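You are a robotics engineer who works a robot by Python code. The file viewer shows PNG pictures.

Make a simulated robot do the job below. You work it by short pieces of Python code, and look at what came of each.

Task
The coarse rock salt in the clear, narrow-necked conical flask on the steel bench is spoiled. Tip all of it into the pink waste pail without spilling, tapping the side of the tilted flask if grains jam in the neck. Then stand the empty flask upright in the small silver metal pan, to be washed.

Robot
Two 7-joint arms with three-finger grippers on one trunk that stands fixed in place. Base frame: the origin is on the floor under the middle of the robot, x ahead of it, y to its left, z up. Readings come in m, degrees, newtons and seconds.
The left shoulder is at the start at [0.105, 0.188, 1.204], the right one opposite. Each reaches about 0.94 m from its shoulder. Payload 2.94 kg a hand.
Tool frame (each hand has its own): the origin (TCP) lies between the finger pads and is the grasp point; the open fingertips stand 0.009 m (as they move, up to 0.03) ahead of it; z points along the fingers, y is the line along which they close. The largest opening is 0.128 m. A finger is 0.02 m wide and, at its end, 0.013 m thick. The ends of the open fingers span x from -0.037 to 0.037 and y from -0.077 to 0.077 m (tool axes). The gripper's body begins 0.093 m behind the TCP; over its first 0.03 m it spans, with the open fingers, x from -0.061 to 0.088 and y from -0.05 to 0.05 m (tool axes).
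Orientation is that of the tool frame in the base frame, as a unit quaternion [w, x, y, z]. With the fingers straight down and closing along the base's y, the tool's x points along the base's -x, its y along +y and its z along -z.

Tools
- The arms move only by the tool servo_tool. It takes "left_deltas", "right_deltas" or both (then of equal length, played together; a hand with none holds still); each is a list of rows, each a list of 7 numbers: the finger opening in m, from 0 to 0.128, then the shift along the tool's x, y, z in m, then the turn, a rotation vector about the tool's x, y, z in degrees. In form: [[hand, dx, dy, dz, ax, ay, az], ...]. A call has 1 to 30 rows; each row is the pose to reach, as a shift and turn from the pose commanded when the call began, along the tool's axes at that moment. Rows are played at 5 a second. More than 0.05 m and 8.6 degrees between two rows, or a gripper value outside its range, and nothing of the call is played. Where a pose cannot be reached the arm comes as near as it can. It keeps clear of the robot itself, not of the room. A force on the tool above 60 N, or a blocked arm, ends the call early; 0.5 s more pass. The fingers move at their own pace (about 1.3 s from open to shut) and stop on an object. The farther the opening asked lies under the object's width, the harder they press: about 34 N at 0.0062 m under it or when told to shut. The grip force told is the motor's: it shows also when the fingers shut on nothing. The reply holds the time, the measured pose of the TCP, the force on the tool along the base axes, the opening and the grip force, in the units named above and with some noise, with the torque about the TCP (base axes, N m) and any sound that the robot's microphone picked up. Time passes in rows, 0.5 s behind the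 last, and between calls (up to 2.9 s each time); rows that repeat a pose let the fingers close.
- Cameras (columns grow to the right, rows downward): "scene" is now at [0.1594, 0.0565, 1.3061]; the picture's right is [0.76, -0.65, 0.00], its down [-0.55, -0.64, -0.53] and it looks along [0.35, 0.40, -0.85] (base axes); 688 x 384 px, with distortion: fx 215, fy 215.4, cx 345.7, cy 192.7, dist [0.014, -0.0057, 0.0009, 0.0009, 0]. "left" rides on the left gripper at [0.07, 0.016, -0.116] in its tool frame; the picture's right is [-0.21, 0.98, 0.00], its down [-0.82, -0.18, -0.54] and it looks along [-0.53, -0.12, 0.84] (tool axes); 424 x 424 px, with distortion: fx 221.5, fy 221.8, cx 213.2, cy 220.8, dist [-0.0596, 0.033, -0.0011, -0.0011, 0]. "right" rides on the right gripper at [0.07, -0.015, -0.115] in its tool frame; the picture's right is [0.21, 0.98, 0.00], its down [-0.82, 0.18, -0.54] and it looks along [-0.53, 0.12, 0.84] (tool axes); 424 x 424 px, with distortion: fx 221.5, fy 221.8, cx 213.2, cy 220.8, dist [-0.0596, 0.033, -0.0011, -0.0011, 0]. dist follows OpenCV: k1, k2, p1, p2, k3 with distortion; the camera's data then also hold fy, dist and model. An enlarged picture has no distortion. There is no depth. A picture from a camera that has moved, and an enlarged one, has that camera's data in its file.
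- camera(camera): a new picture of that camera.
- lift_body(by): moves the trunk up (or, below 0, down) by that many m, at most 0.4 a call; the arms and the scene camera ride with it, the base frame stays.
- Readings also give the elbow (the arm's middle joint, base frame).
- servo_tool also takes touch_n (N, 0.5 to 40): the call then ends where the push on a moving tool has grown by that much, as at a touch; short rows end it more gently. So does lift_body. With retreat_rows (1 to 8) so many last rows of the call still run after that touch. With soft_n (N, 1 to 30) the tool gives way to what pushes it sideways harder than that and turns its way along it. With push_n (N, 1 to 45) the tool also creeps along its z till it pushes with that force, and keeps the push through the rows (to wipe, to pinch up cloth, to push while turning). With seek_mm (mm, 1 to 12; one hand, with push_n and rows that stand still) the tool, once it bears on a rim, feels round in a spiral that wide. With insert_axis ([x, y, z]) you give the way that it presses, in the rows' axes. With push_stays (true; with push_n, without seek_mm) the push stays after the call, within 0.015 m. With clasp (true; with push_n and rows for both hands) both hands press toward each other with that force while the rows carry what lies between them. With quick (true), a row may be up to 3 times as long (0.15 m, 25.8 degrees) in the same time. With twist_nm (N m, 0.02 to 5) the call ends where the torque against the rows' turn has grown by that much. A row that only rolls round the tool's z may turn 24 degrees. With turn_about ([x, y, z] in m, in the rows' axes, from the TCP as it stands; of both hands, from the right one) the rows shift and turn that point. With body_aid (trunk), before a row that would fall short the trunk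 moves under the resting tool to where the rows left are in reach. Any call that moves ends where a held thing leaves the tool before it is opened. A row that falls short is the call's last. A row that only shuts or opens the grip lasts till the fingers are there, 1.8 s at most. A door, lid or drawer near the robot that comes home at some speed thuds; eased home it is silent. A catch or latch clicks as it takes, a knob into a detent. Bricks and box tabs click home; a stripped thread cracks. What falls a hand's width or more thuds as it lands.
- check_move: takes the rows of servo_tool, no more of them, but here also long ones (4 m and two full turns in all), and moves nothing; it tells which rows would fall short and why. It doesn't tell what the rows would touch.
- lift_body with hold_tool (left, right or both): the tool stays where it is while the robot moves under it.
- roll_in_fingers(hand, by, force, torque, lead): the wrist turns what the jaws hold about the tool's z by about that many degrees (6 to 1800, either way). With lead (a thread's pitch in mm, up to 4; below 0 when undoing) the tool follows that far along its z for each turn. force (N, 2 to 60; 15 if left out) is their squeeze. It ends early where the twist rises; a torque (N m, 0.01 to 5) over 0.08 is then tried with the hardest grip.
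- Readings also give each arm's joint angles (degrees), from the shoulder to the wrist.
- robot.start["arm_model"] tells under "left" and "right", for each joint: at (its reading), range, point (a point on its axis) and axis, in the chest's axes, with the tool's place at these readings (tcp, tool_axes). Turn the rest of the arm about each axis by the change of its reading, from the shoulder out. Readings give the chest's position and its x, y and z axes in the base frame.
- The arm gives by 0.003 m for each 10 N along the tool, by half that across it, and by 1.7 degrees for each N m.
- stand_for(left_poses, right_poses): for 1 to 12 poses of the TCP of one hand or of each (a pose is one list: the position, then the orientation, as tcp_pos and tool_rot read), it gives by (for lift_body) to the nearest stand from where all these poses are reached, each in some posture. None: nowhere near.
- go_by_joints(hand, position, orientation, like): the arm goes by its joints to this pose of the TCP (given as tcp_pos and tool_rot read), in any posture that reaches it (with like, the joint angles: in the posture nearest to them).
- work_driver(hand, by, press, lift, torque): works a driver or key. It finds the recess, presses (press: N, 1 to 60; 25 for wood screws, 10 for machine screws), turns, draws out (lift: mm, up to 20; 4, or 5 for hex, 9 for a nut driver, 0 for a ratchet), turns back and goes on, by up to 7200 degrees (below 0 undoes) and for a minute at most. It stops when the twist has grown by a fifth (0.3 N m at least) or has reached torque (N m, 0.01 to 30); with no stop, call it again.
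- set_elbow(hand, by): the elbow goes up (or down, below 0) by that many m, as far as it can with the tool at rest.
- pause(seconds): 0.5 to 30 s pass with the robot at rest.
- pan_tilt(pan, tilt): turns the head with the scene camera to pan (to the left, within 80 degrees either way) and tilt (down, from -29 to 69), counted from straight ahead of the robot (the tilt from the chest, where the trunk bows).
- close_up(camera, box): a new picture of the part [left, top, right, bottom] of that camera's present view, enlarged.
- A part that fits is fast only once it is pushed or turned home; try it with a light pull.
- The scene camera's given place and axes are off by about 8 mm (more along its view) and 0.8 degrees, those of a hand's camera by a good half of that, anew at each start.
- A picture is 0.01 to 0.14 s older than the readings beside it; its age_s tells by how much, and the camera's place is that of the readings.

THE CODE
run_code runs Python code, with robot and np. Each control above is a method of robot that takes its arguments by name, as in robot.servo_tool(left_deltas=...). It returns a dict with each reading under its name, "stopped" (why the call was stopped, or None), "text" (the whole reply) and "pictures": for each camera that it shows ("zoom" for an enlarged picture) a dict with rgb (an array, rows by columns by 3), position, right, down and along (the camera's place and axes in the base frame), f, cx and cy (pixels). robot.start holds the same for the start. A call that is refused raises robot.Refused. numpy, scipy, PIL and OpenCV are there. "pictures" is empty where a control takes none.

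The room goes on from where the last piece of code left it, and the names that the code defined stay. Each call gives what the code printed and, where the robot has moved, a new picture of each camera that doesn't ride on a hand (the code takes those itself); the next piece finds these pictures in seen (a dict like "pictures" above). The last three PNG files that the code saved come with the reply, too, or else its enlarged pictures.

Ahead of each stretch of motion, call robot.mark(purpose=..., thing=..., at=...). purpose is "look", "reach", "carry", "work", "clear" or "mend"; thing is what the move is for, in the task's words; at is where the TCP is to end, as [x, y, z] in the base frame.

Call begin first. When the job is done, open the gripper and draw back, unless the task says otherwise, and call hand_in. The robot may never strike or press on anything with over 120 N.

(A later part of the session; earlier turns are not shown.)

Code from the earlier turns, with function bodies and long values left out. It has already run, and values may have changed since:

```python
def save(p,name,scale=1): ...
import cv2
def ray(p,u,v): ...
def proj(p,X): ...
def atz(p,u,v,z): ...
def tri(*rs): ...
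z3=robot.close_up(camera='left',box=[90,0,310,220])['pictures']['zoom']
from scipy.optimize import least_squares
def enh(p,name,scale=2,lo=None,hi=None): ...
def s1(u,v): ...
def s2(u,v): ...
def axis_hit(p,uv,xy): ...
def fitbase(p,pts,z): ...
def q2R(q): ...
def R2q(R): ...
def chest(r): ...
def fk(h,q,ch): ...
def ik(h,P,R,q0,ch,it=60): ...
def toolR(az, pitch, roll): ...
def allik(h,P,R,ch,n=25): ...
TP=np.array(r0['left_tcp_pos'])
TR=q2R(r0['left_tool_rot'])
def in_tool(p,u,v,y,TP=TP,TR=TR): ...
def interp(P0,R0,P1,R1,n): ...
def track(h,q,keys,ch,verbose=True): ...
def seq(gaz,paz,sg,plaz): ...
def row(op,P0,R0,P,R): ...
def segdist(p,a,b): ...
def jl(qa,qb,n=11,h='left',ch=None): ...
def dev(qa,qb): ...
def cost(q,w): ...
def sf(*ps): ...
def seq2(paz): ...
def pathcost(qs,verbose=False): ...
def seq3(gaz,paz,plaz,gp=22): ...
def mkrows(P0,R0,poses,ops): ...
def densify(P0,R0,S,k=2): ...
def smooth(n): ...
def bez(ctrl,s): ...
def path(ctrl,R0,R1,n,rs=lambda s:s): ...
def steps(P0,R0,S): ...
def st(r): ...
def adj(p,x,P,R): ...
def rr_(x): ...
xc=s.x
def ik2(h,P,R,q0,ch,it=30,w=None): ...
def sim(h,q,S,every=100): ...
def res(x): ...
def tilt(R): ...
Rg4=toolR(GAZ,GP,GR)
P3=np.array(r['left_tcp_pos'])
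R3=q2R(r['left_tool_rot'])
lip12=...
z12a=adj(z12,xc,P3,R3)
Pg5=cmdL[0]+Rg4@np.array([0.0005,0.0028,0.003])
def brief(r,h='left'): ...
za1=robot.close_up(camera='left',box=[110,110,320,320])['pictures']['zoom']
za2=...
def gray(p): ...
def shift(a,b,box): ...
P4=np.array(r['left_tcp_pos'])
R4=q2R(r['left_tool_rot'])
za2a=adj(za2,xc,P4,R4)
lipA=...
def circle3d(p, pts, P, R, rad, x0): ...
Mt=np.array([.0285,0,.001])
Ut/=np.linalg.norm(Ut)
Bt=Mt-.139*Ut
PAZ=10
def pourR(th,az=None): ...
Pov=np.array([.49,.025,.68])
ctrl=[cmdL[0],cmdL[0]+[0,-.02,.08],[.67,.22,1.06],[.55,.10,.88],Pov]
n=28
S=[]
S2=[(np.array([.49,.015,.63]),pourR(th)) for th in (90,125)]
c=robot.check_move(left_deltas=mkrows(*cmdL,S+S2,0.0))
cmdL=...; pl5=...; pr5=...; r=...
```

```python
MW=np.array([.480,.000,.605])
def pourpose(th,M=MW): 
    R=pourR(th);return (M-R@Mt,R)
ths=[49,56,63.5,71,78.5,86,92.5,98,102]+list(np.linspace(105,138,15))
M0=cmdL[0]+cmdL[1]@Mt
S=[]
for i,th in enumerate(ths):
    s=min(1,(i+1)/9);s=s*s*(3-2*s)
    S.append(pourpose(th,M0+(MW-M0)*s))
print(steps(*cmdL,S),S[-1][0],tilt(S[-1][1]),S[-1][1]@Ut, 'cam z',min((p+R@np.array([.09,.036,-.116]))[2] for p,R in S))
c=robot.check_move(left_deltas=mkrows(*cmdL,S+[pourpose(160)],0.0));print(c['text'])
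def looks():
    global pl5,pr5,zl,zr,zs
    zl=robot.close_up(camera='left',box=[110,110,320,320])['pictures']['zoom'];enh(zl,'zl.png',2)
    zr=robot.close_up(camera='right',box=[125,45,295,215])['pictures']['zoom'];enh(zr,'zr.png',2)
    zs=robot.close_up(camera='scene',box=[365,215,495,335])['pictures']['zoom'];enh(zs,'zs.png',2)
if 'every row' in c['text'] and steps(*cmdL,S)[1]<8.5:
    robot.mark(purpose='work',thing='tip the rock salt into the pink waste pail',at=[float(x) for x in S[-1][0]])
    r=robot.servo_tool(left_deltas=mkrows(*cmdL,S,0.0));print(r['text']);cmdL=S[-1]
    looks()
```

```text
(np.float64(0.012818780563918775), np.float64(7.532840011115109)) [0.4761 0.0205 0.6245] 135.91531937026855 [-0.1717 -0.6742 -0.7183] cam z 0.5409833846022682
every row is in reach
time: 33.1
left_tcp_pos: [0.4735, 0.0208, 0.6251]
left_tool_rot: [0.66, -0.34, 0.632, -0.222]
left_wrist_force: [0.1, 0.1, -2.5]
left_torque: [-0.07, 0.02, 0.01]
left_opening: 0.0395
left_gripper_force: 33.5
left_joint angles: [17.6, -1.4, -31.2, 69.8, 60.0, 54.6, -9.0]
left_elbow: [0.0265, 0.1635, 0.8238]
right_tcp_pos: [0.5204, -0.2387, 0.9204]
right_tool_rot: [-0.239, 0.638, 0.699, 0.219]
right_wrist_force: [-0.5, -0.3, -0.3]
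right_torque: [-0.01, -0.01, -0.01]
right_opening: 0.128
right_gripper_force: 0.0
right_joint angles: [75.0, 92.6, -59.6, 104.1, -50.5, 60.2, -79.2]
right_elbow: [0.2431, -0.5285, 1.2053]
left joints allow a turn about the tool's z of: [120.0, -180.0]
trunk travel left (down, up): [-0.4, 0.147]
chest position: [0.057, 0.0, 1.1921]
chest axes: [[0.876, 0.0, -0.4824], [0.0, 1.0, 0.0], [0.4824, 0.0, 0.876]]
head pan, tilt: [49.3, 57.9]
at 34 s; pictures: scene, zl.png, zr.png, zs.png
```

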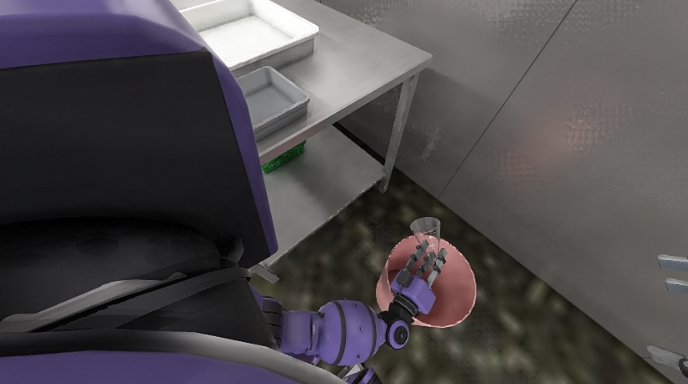

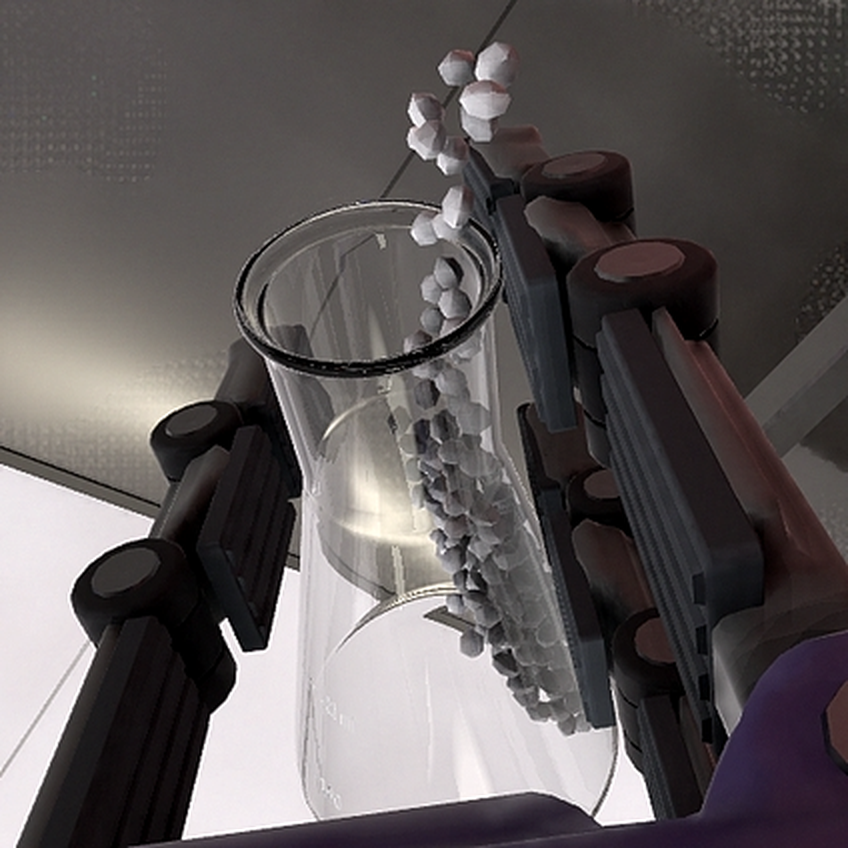

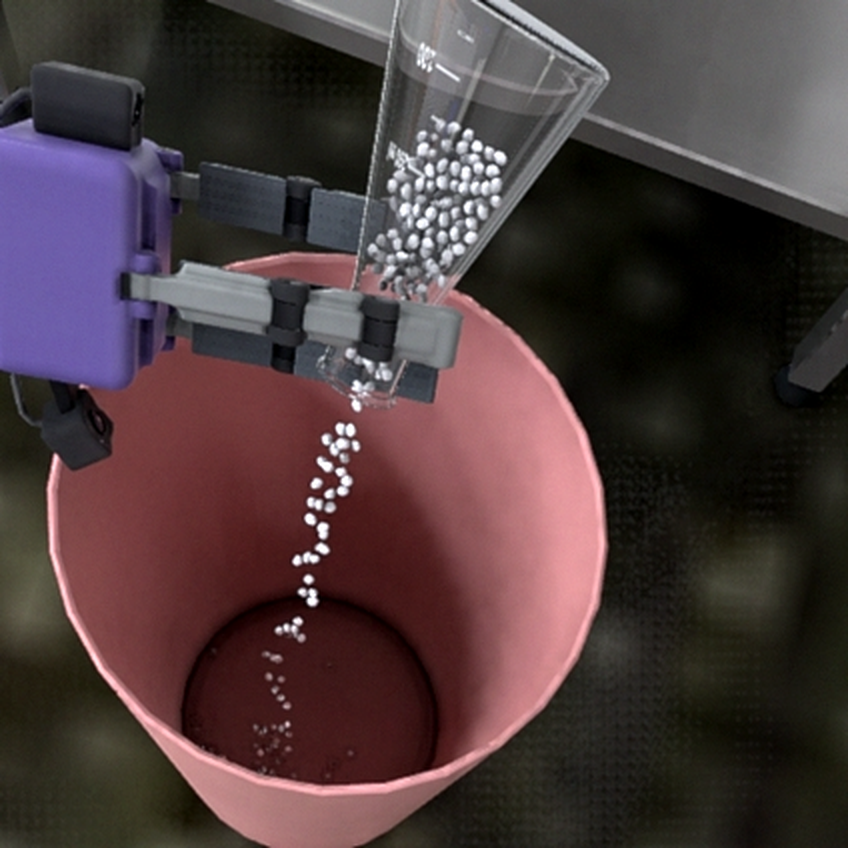

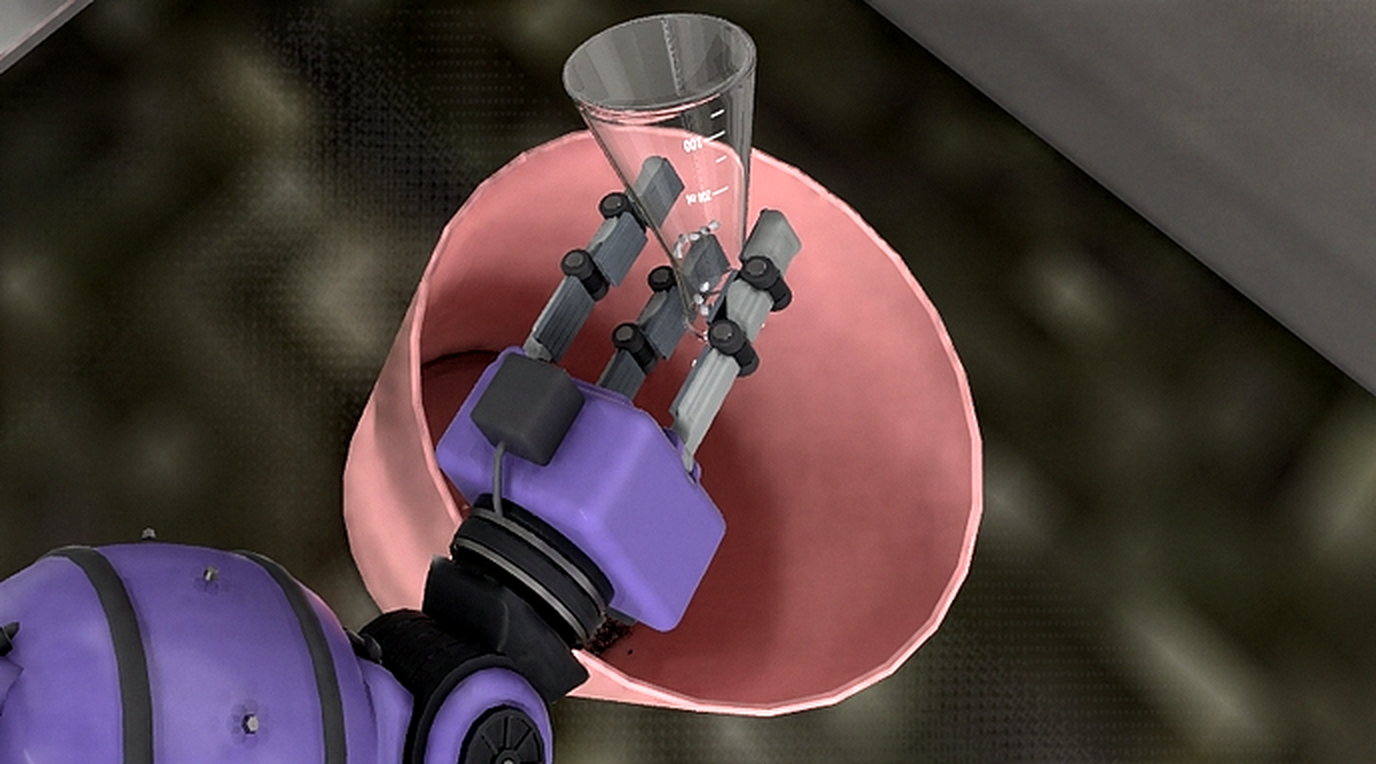

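```python
r=robot.pause(seconds=1.0);brief(r)
looks()
```

```text
{'stopped': None, 'time': 36.2, 'left_tcp_pos': [0.4732, 0.0208, 0.6251], 'left_tool_rot': [0.66, -0.34, 0.632, -0.222], 'left_wrist_force': [0.3, -1.0, -1.6], 'left_mean force': [-0.02, 0.04, -1.04], 'left_torque': [-0.05, 0.03, 0.01], 'left_opening': 0.0395, 'left_gripper_force': 33.5, 'left_joint angles': [17.6, -1.4, -31.2, 69.8, 60.0, 54.6, -9.0], 'left_elbow': [0.0265, 0.1635, 0.8238]}
at 36 s; pictures: scene, zl.png, zr.png, zs.png
```

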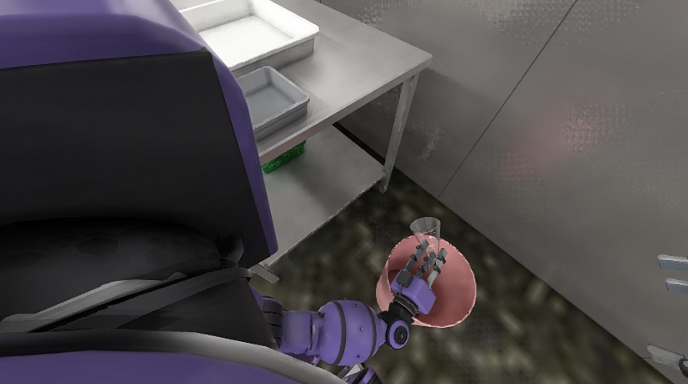

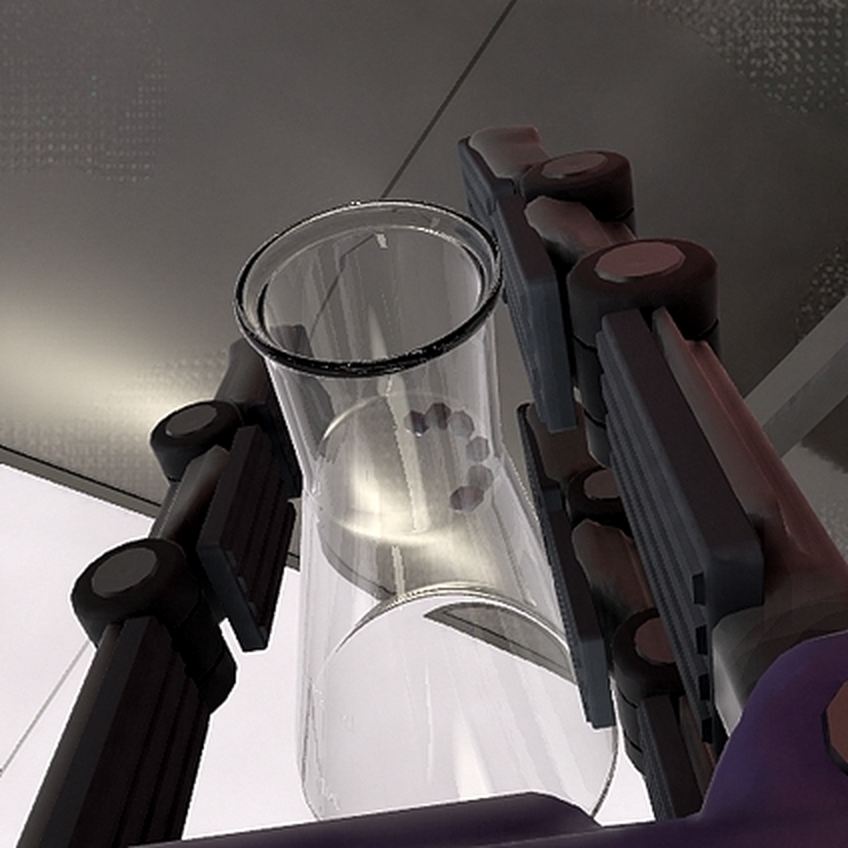

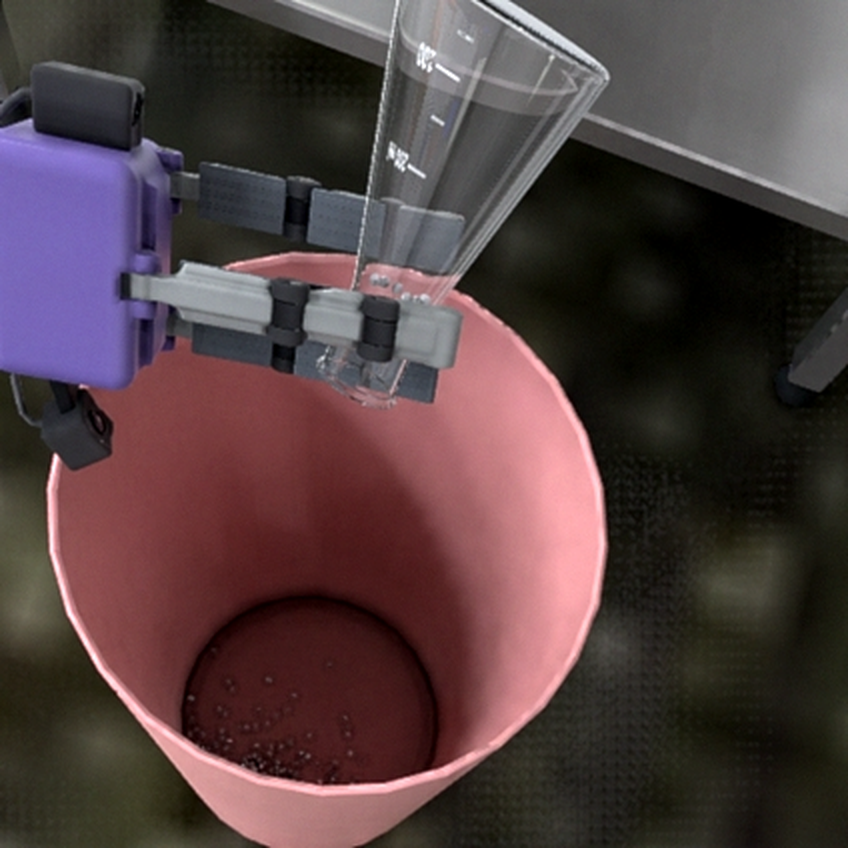

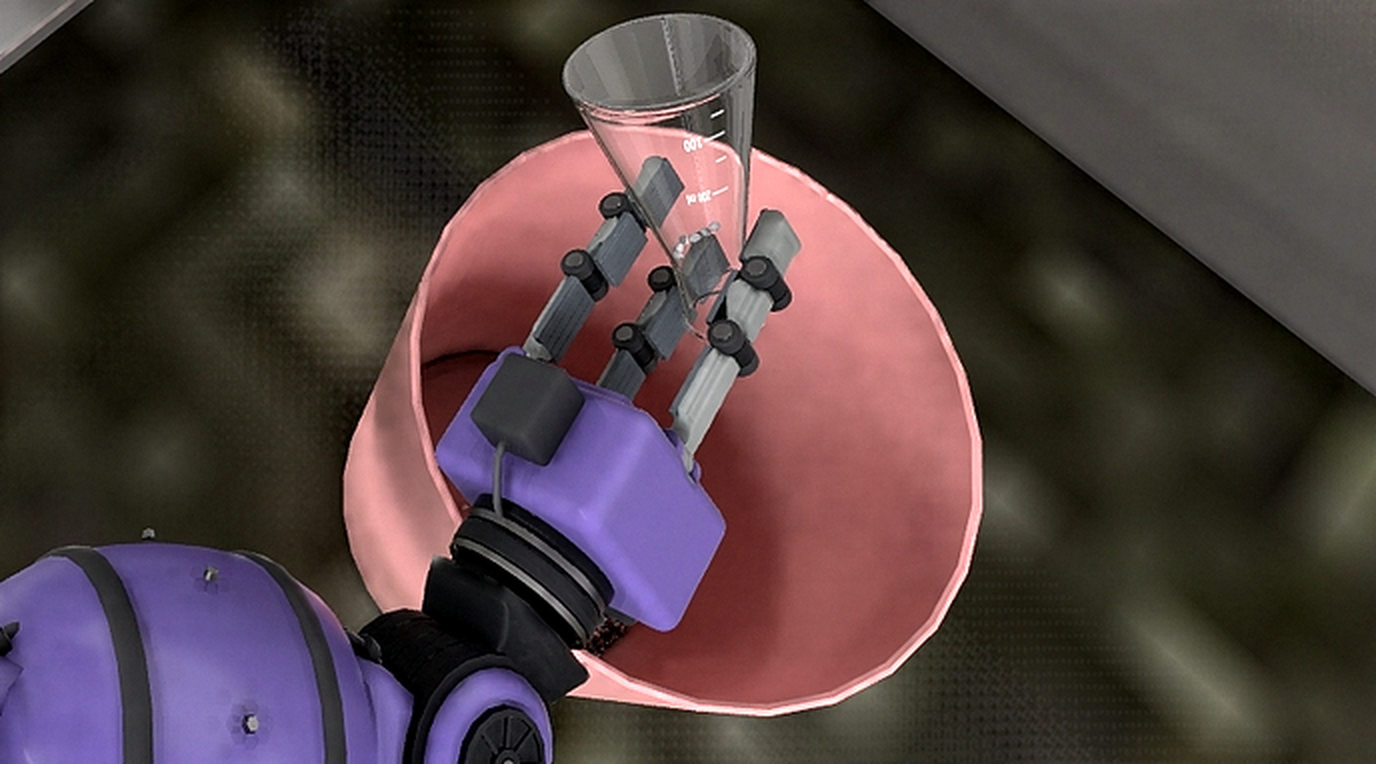

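```python
S=[pourpose(th) for th in (141,146,152,158,163,166,167)]
print(steps(*cmdL,S),S[-1][0],tilt(S[-1][1]),'cam z',min((p+R@np.array([.09,.036,-.116]))[2] for p,R in S))
c=robot.check_move(left_deltas=mkrows(*cmdL,S,0.0));print(c['text'])
if 'every row' in c['text']:
    robot.mark(purpose='work',thing='tip the rock salt into the pink waste pail',at=[float(x) for x in S[-1][0]])
    r=robot.servo_tool(left_deltas=mkrows(*cmdL,S,0.0));brief(r);cmdL=S[-1]
    looks()
```

```text
(np.float64(0.0029880580907630096), np.float64(6.026285510005957)) [0.4772 0.0084 0.6321] 161.30011186868435 cam z 0.533918884944941
every row is in reach
{'stopped': None, 'time': 38.1, 'left_tcp_pos': [0.4734, 0.0091, 0.6318], 'left_tool_rot': [0.71, -0.169, 0.682, -0.053], 'left_wrist_force': [0.1, -0.3, -0.5], 'left_torque': [-0.05, 0.05, -0.01], 'left_opening': 0.0395, 'left_gripper_force': 33.9, 'left_joint angles': [17.8, -4.2, -29.0, 67.3, 53.4, 55.6, -34.4], 'left_elbow': [0.0309, 0.1482, 0.8238], "left joints allow a turn about the tool's z of": [90.0, -210.0]}
at 38 s; pictures: scene, zl.png, zr.png, zs.png
```

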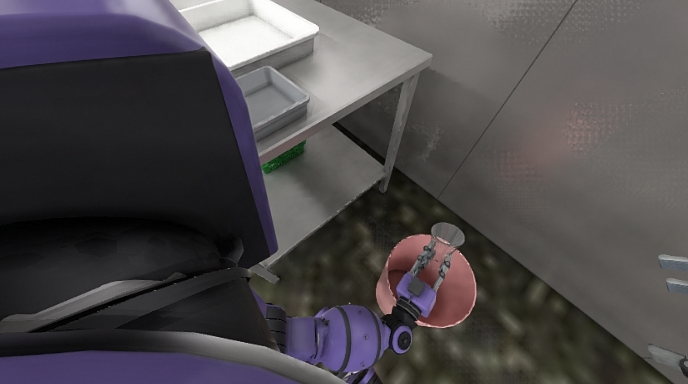

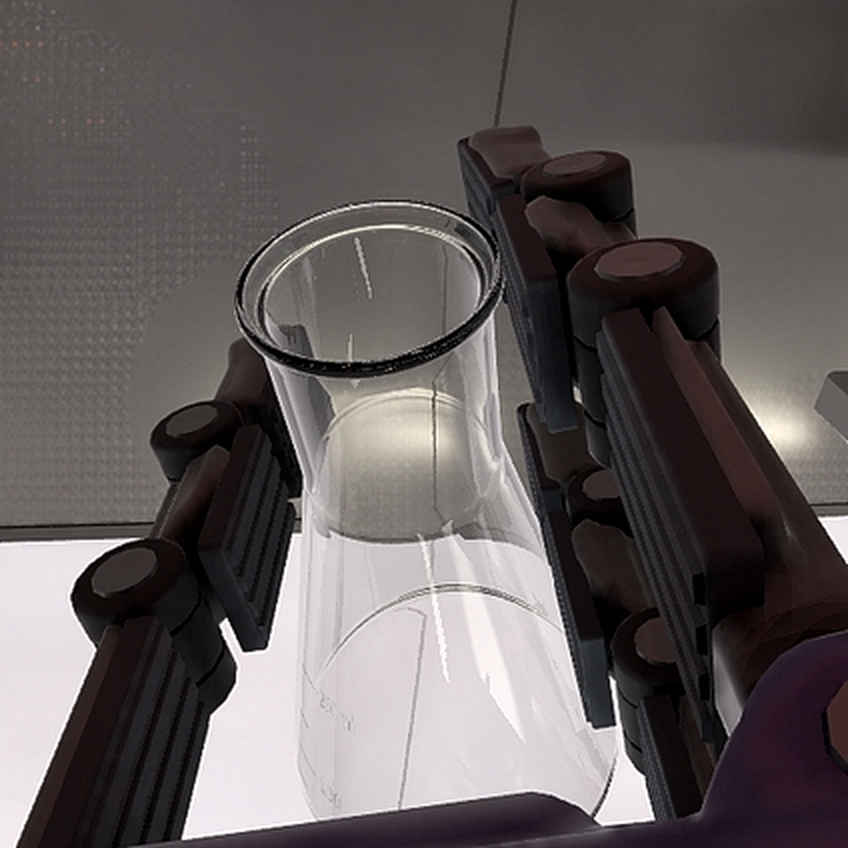

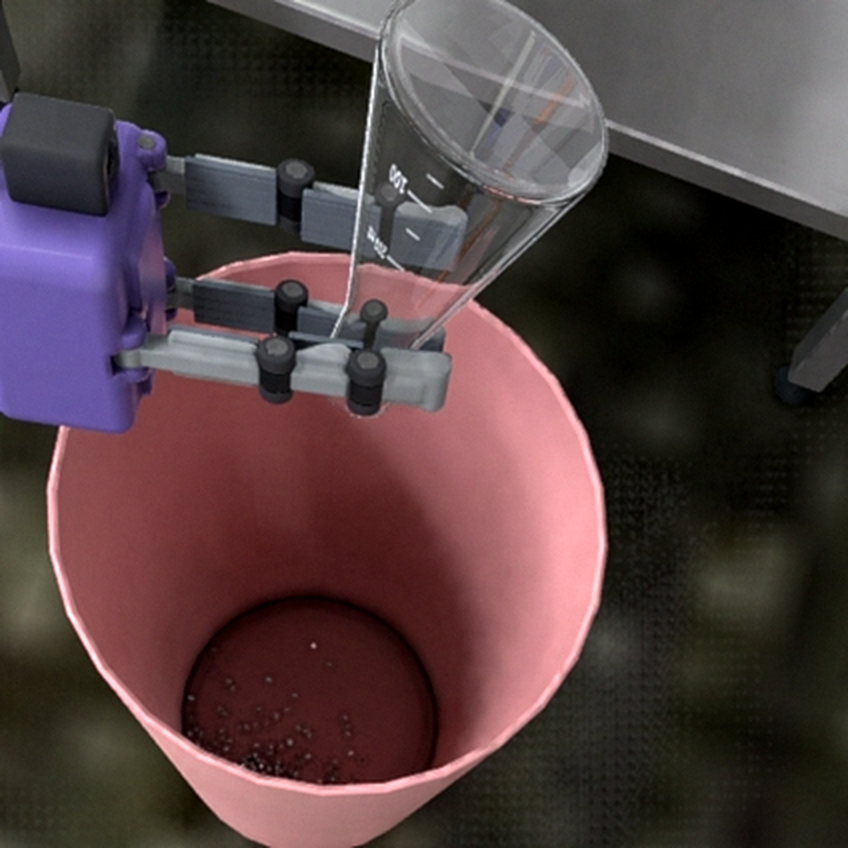

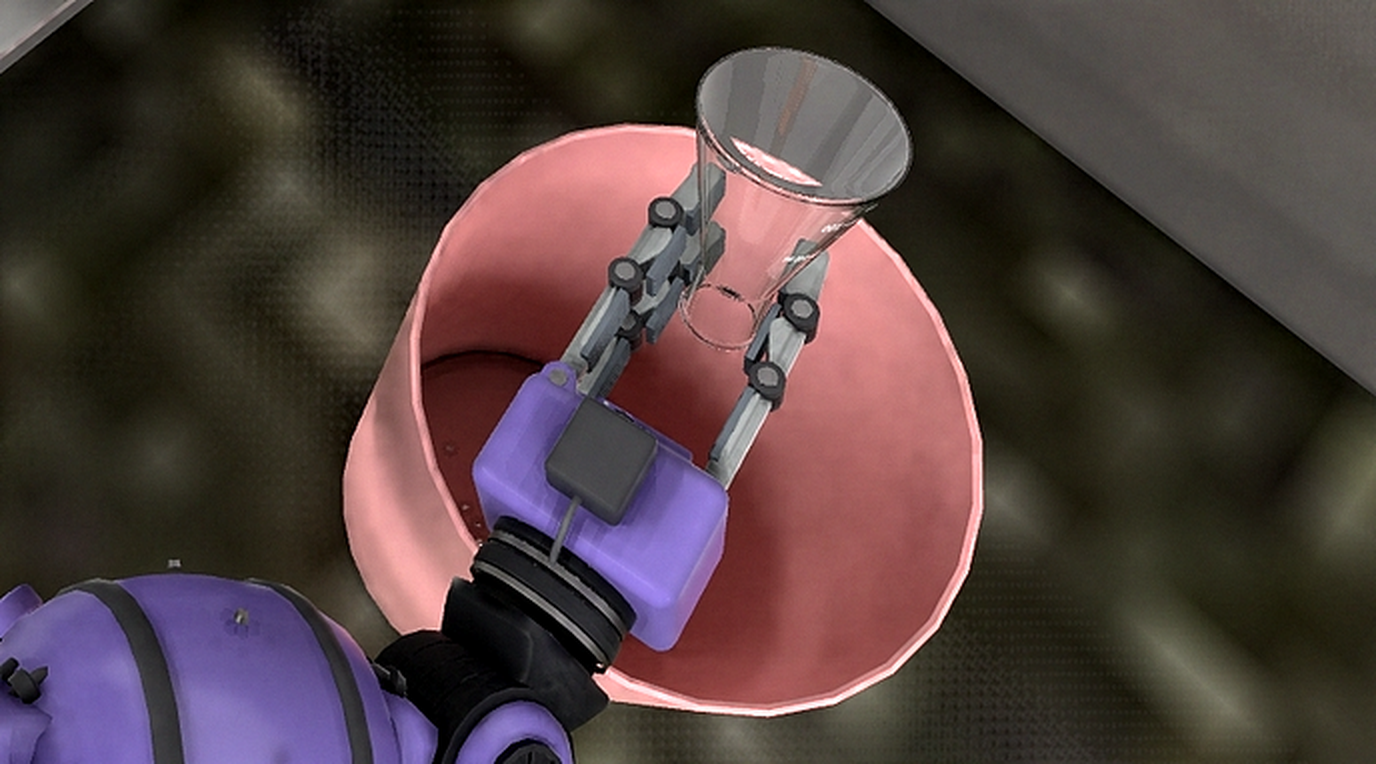

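```python
z3a=adj(z3,xc,TP,TR)
print('floor',[atz(z3a,u/2,v/2,.902) for u,v in [(332,577),(698,487),(135,0),(662,0)]])
PLAZ=102
Rpl=toolR(PLAZ,15,-5);BASE=np.array([.325,.583])
Ppl=np.r_[BASE-(Rpl@Bt)[:2],1.016];Pab=Ppl+[0,0,.088]
ctrl=[cmdL[0],[.52,.06,.80],[.58,.22,1.12],[.44,.42,1.15],Pab]
n=30;S=[]
for s in smooth(n):
    k=min(1,s/.85);k=0.75*k+0.25*(1-(1-k)**2)
    S.append((bez(ctrl,s),pourR(167*(1-k),PAZ+(PLAZ-PAZ)*s)))
print(steps(*cmdL,S),Ppl)
for p,R in S[1::2]:print(p,p+R@Bt,round(tilt(R)))
qL=np.array(r['left_joint angles']);sim('left',qL,S+[(Ppl,Rpl)],5)
print(robot.check_move(left_deltas=mkrows(*cmdL,S[:14:2]+S[14:]+[(Ppl,Rpl),(Ppl-Rpl[:,2]*.1+[0.02,0,.03],Rpl)],0.0))['text'])
```

```text
floor [array([0.4048, 0.4984, 0.902 ]), array([0.402 , 0.6696, 0.902 ]), array([0.2033, 0.4916, 0.902 ]), array([0.2423, 0.6689, 0.902 ])]
(np.float64(0.037719510282313344), np.float64(9.827701421164075)) [0.3314 0.5757 1.016 ]
[0.4815 0.0139 0.6492] [0.5112 0.0512 0.7508] 157
[0.4903 0.0276 0.6871] [0.5127 0.0874 0.7794] 146
[0.5024 0.0528 0.7472] [0.5089 0.1387 0.8192] 130
[0.5124 0.0857 0.8128] [0.4987 0.1877 0.8575] 113
[0.5183 0.1241 0.8775] [0.4845 0.2301 0.8919] 97
[0.5187 0.1672 0.938 ] [0.4689 0.2665 0.9222] 81
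[0.5132 0.2143 0.9921] [0.4538 0.2988 0.9482] 66
[0.5013 0.2644 1.0377] [0.4404 0.3298 0.9698] 51
[0.4831 0.3167 1.0736] [0.4285 0.3622 0.9867] 38
[0.4591 0.3703 1.099 ] [0.4175 0.3984 0.9986] 25
[0.4302 0.4243 1.114 ] [0.4061 0.4397 1.0054] 12
[0.3976 0.4779 1.1188] [0.3932 0.4865 1.007 ] 1
[0.3648 0.5274 1.1149] [0.3594 0.5354 1.0031] 1
[0.3422 0.5601 1.1083] [0.3361 0.5677 0.9964] 1
[0.3314 0.5757 1.104 ] [0.325  0.583  0.9922] 1
   4 [ 13.  -9. -25.  87.  64.  51. -29.] [0.0002 0.123  0.8314] 0.0
   9 [ 13. -22. -18. 114.  81.  51. -24.] [0.0049 0.0473 0.8556] 0.0
   14 [ 33. -22.  -7. 130.  92.  69. -15.] [0.1078 0.0365 0.8518] 0.0
   19 [ 55. -18.  17. 139.  95.  77.  -1.] [0.2282 0.0457 0.8762] 0.0
   24 [ 64.  -4.  40. 139. 101.  80.  16.] [0.3016 0.1273 0.8881] 0.0
   29 [ 62.   4.  51. 135. 105.  79.  19.] [0.3038 0.1835 0.8824] 0.0001
   30 [ 52.  -4.  52. 132. 106.  74.  34.] [0.2362 0.1487 0.8483] 0.0
every row is in reach
at 38 s; pictures: scene
```

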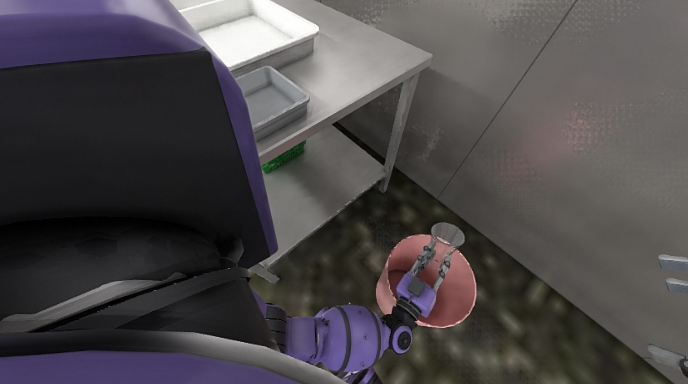

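```python
S=[]
for s in smooth(30):
    k=min(1,s/.96)
    S.append((bez(ctrl,s),pourR(167*(1-k),PAZ+(PLAZ-PAZ)*s)))
Lr=mkrows(*cmdL,S,0.0)
print(steps(*cmdL,S),np.linalg.norm(np.diff(np.array(Lr)[:,4:],axis=0),axis=1).max())
ang=np.linspace(0,2*np.pi,24)
e1=np.cross(Ut,[0,1,0]);e1/=np.linalg.norm(e1);e2=np.cross(Ut,e1)
ring=Bt+.042*(np.outer(np.cos(ang),e1)+np.outer(np.sin(ang),e2))
low=min((W[W[:,1]>.43][:,2].min() for W in (p+ring@R.T for p,R in S) if (W[:,1]>.43).any()));print('lowest glass over bench',low)
c=robot.check_move(left_deltas=Lr);print(c['text'])
if 'every row' in c['text'] and steps(*cmdL,S)[1]<8.58 and low>.982:
    robot.mark(purpose='carry',thing='empty flask to the small silver metal pan',at=[float(x) for x in Ppl])
    r=robot.servo_tool(left_deltas=Lr);brief(r);cmdL=S[-1]
    pl7=robot.camera(camera='left')['pictures']['left'];save(pl7,'l.png',2)
    zs=robot.close_up(camera='scene',box=[190,0,350,150])['pictures']['zoom'];enh(zs,'zs.png',2)
    zl=robot.close_up(camera='left',box=[110,110,320,320])['pictures']['zoom'];enh(zl,'zl.png',2)
    print('lip shift',shift(za1,zl,(110,90,250,200)))
```

```text
(np.float64(0.037719510282313344), np.float64(8.391707642496941)) 10.18047972271168
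lowest glass over bench 0.991511057228568
every row is in reach
{'stopped': None, 'time': 44.8, 'left_tcp_pos': [0.3308, 0.575, 1.1051], 'left_tool_rot': [-0.452, 0.472, 0.639, 0.406], 'left_wrist_force': [0.2, 0.5, -1.3], 'left_torque': [0.03, -0.03, -0.04], 'left_opening': 0.0395, 'left_gripper_force': 33.3, 'left_joint angles': [57.1, 8.7, 46.2, 135.6, 106.8, 86.5, 20.9], 'left_elbow': [0.2831, 0.2183, 0.8696], "left joints allow a turn about the tool's z of": [200.0, -160.0]}
lip shift [0.38 0.11]
at 45 s; pictures: scene, l.png, zs.png, zl.png
```

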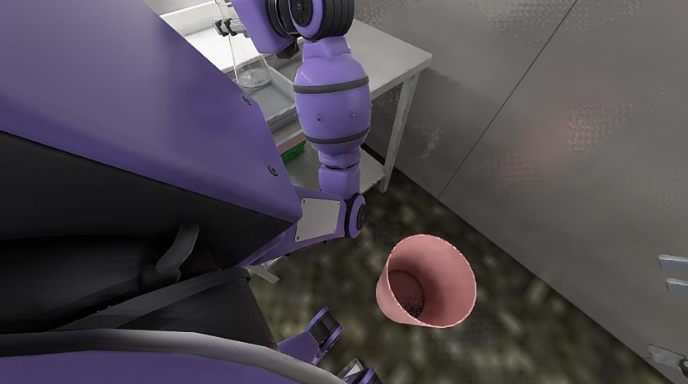

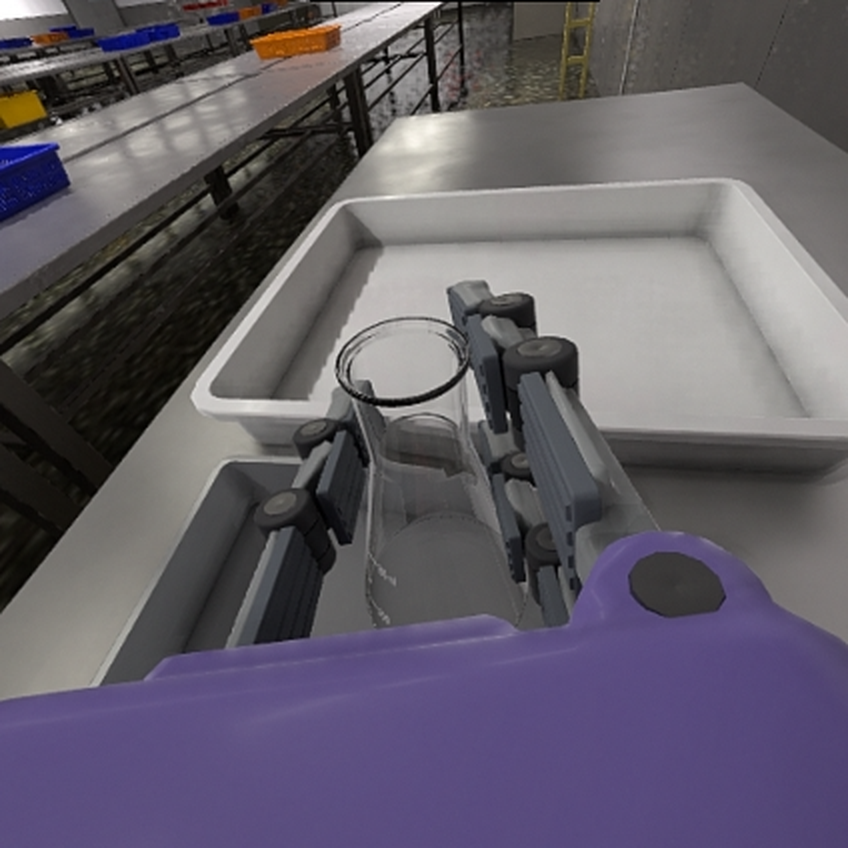

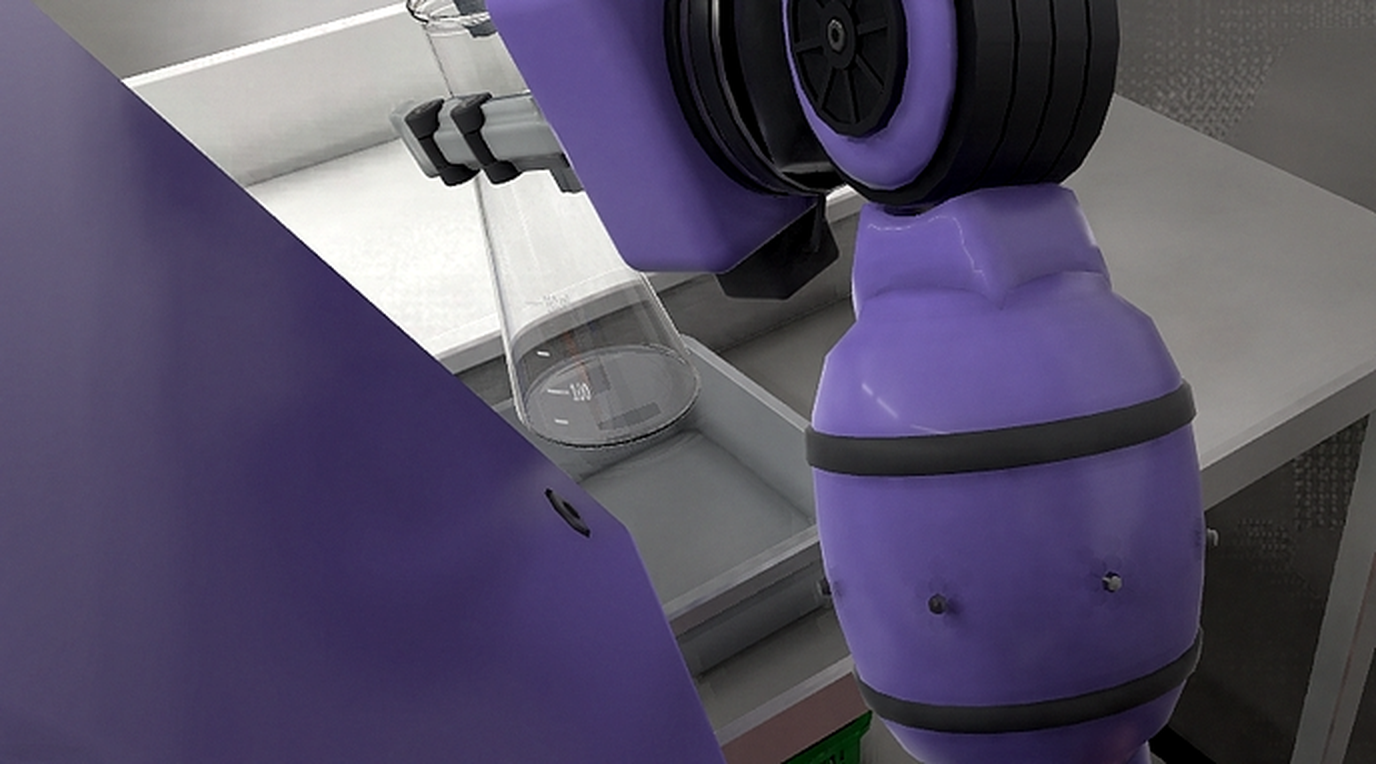

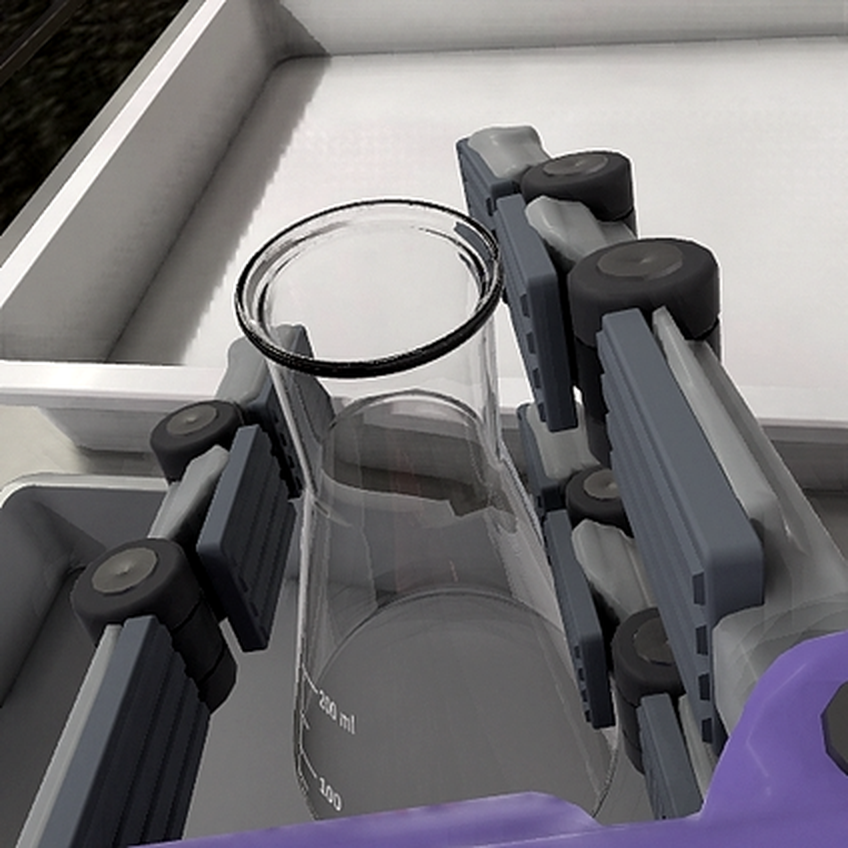

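```python
P5=np.array(r['left_tcp_pos']);R5=q2R(r['left_tool_rot'])
pa=adj(pl7,xc,P5,R5);zla=adj(zl,xc,P5,R5)
for h in (.945,.955,.965,.975):
    print(h,'far rim',[atz(zla,u/2,v/2,h)[:2] for u,v in [(30,474),(160,478)]],'left rim',[atz(pa,u/2,v/2,h)[:2] for u,v in [(205,485),(95,682)]],'first view',atz(z3a,752/2,250/2,h)[:2],atz(z3a,46/2,0,h)[:2])
print('base now',P5+R5@Bt)
print('block low at set-down',min((Ppl+Rpl@np.array([-.061,y,z]))[2] for y in(-.03,.03) for z in(-.093,-.135)))
```

```text
0.945 far rim [array([0.1239, 0.6872]), array([0.1835, 0.6896])] left rim [array([0.1144, 0.6548]), array([0.1205, 0.5081])] first view [0.3196 0.6846] [0.2096 0.4751]
0.955 far rim [array([0.1329, 0.6795]), array([0.1902, 0.6818])] left rim [array([0.1237, 0.6483]), array([0.1295, 0.5071])] first view [0.3195 0.6819] [0.2125 0.4782]
0.965 far rim [array([0.1418, 0.6718]), array([0.1969, 0.6739])] left rim [array([0.133 , 0.6418]), array([0.1386, 0.5062])] first view [0.3194 0.6791] [0.2155 0.4813]
0.975 far rim [array([0.1508, 0.664 ]), array([0.2036, 0.6661])] left rim [array([0.1423, 0.6353]), array([0.1477, 0.5052])] first view [0.3193 0.6764] [0.2185 0.4845]
base now [0.3254 0.5822 0.9932]
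block low at set-down 0.9788473303088108
at 45 s; pictures: none, as the robot has not moved
```

```python
robot.mark(purpose='carry',thing='empty flask to the small silver metal pan',at=[float(x) for x in Ppl])
Pn=np.r_[Ppl[:2],1.029]
S=path([cmdL[0],Pn],cmdL[1],Rpl,6)
r=robot.servo_tool(left_deltas=mkrows(*cmdL,S,0.0));brief(r);cmdL=S[-1]
if r['stopped'] is None and r['left_wrist_force'][2]<1.5:
    S=[(np.r_[Ppl[:2],z],Rpl) for z in (1.026,1.023,1.0205,1.0185,1.017,1.0155,1.014,1.0125,1.011,1.0095)]
    r=robot.servo_tool(left_deltas=mkrows(*cmdL,S,0.0),touch_n=2.0);print(r['text'])
pl7=robot.camera(camera='left')['pictures']['left'];save(pl7,'l.png',2)
zs=robot.close_up(camera='scene',box=[190,20,350,160])['pictures']['zoom'];enh(zs,'zs.png',2)
zl=robot.close_up(camera='left',box=[110,110,320,320])['pictures']['zoom'];enh(zl,'zl.png',2)
print('lip shift',shift(za1,zl,(110,90,250,200)))
```

```text
{'stopped': None, 'time': 46.4, 'left_tcp_pos': [0.3305, 0.5759, 1.0295], 'left_tool_rot': [-0.454, 0.474, 0.638, 0.403], 'left_wrist_force': [-0.8, 0.3, -1.2], 'left_torque': [0.01, -0.01, 0.0], 'left_opening': 0.0395, 'left_gripper_force': 33.6, 'left_joint angles': [48.1, 1.4, 46.6, 133.2, 108.0, 81.9, 33.5], 'left_elbow': [0.2227, 0.1877, 0.8402], "left joints allow a turn about the tool's z of": [220.0, -140.0]}
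time: 48.5
left_tcp_pos: [0.3314, 0.5752, 1.0167]
left_tool_rot: [-0.454, 0.472, 0.639, 0.403]
left_wrist_force: [0.0, -0.7, -0.2]
left_torque: [0.04, -0.01, 0.0]
left_opening: 0.0395
left_gripper_force: 33.7
left_joint angles: [46.8, 0.1, 46.6, 132.4, 107.9, 80.8, 36.0]
left_elbow: [0.2141, 0.1803, 0.8376]
right_tcp_pos: [0.5201, -0.2388, 0.9204]
right_tool_rot: [-0.239, 0.638, 0.699, 0.219]
right_wrist_force: [-0.9, -0.1, -0.1]
right_torque: [-0.01, 0.03, 0.0]
right_opening: 0.128
right_gripper_force: 0.0
right_joint angles: [75.0, 92.7, -59.6, 104.1, -50.5, 60.2, -79.2]
right_elbow: [0.2444, -0.531, 1.2073]
left joints allow a turn about the tool's z of: [220.0, -140.0]
trunk travel left (down, up): [-0.4, 0.147]
chest position: [0.0557, -0.0004, 1.1918]
chest axes: [[0.8758, 0.0, -0.4826], [0.0, 1.0, 0.0001], [0.4826, -0.0001, 0.8758]]
head pan, tilt: [49.3, 57.9]
stopped in row 8 (left hand): the force on the tool changed by as much as was asked; the commanded pose now lies on the row's line, as far along as the tool got
lip shift [0.4  0.31]
at 48 s; pictures: scene, l.png, zs.png, zl.png
```

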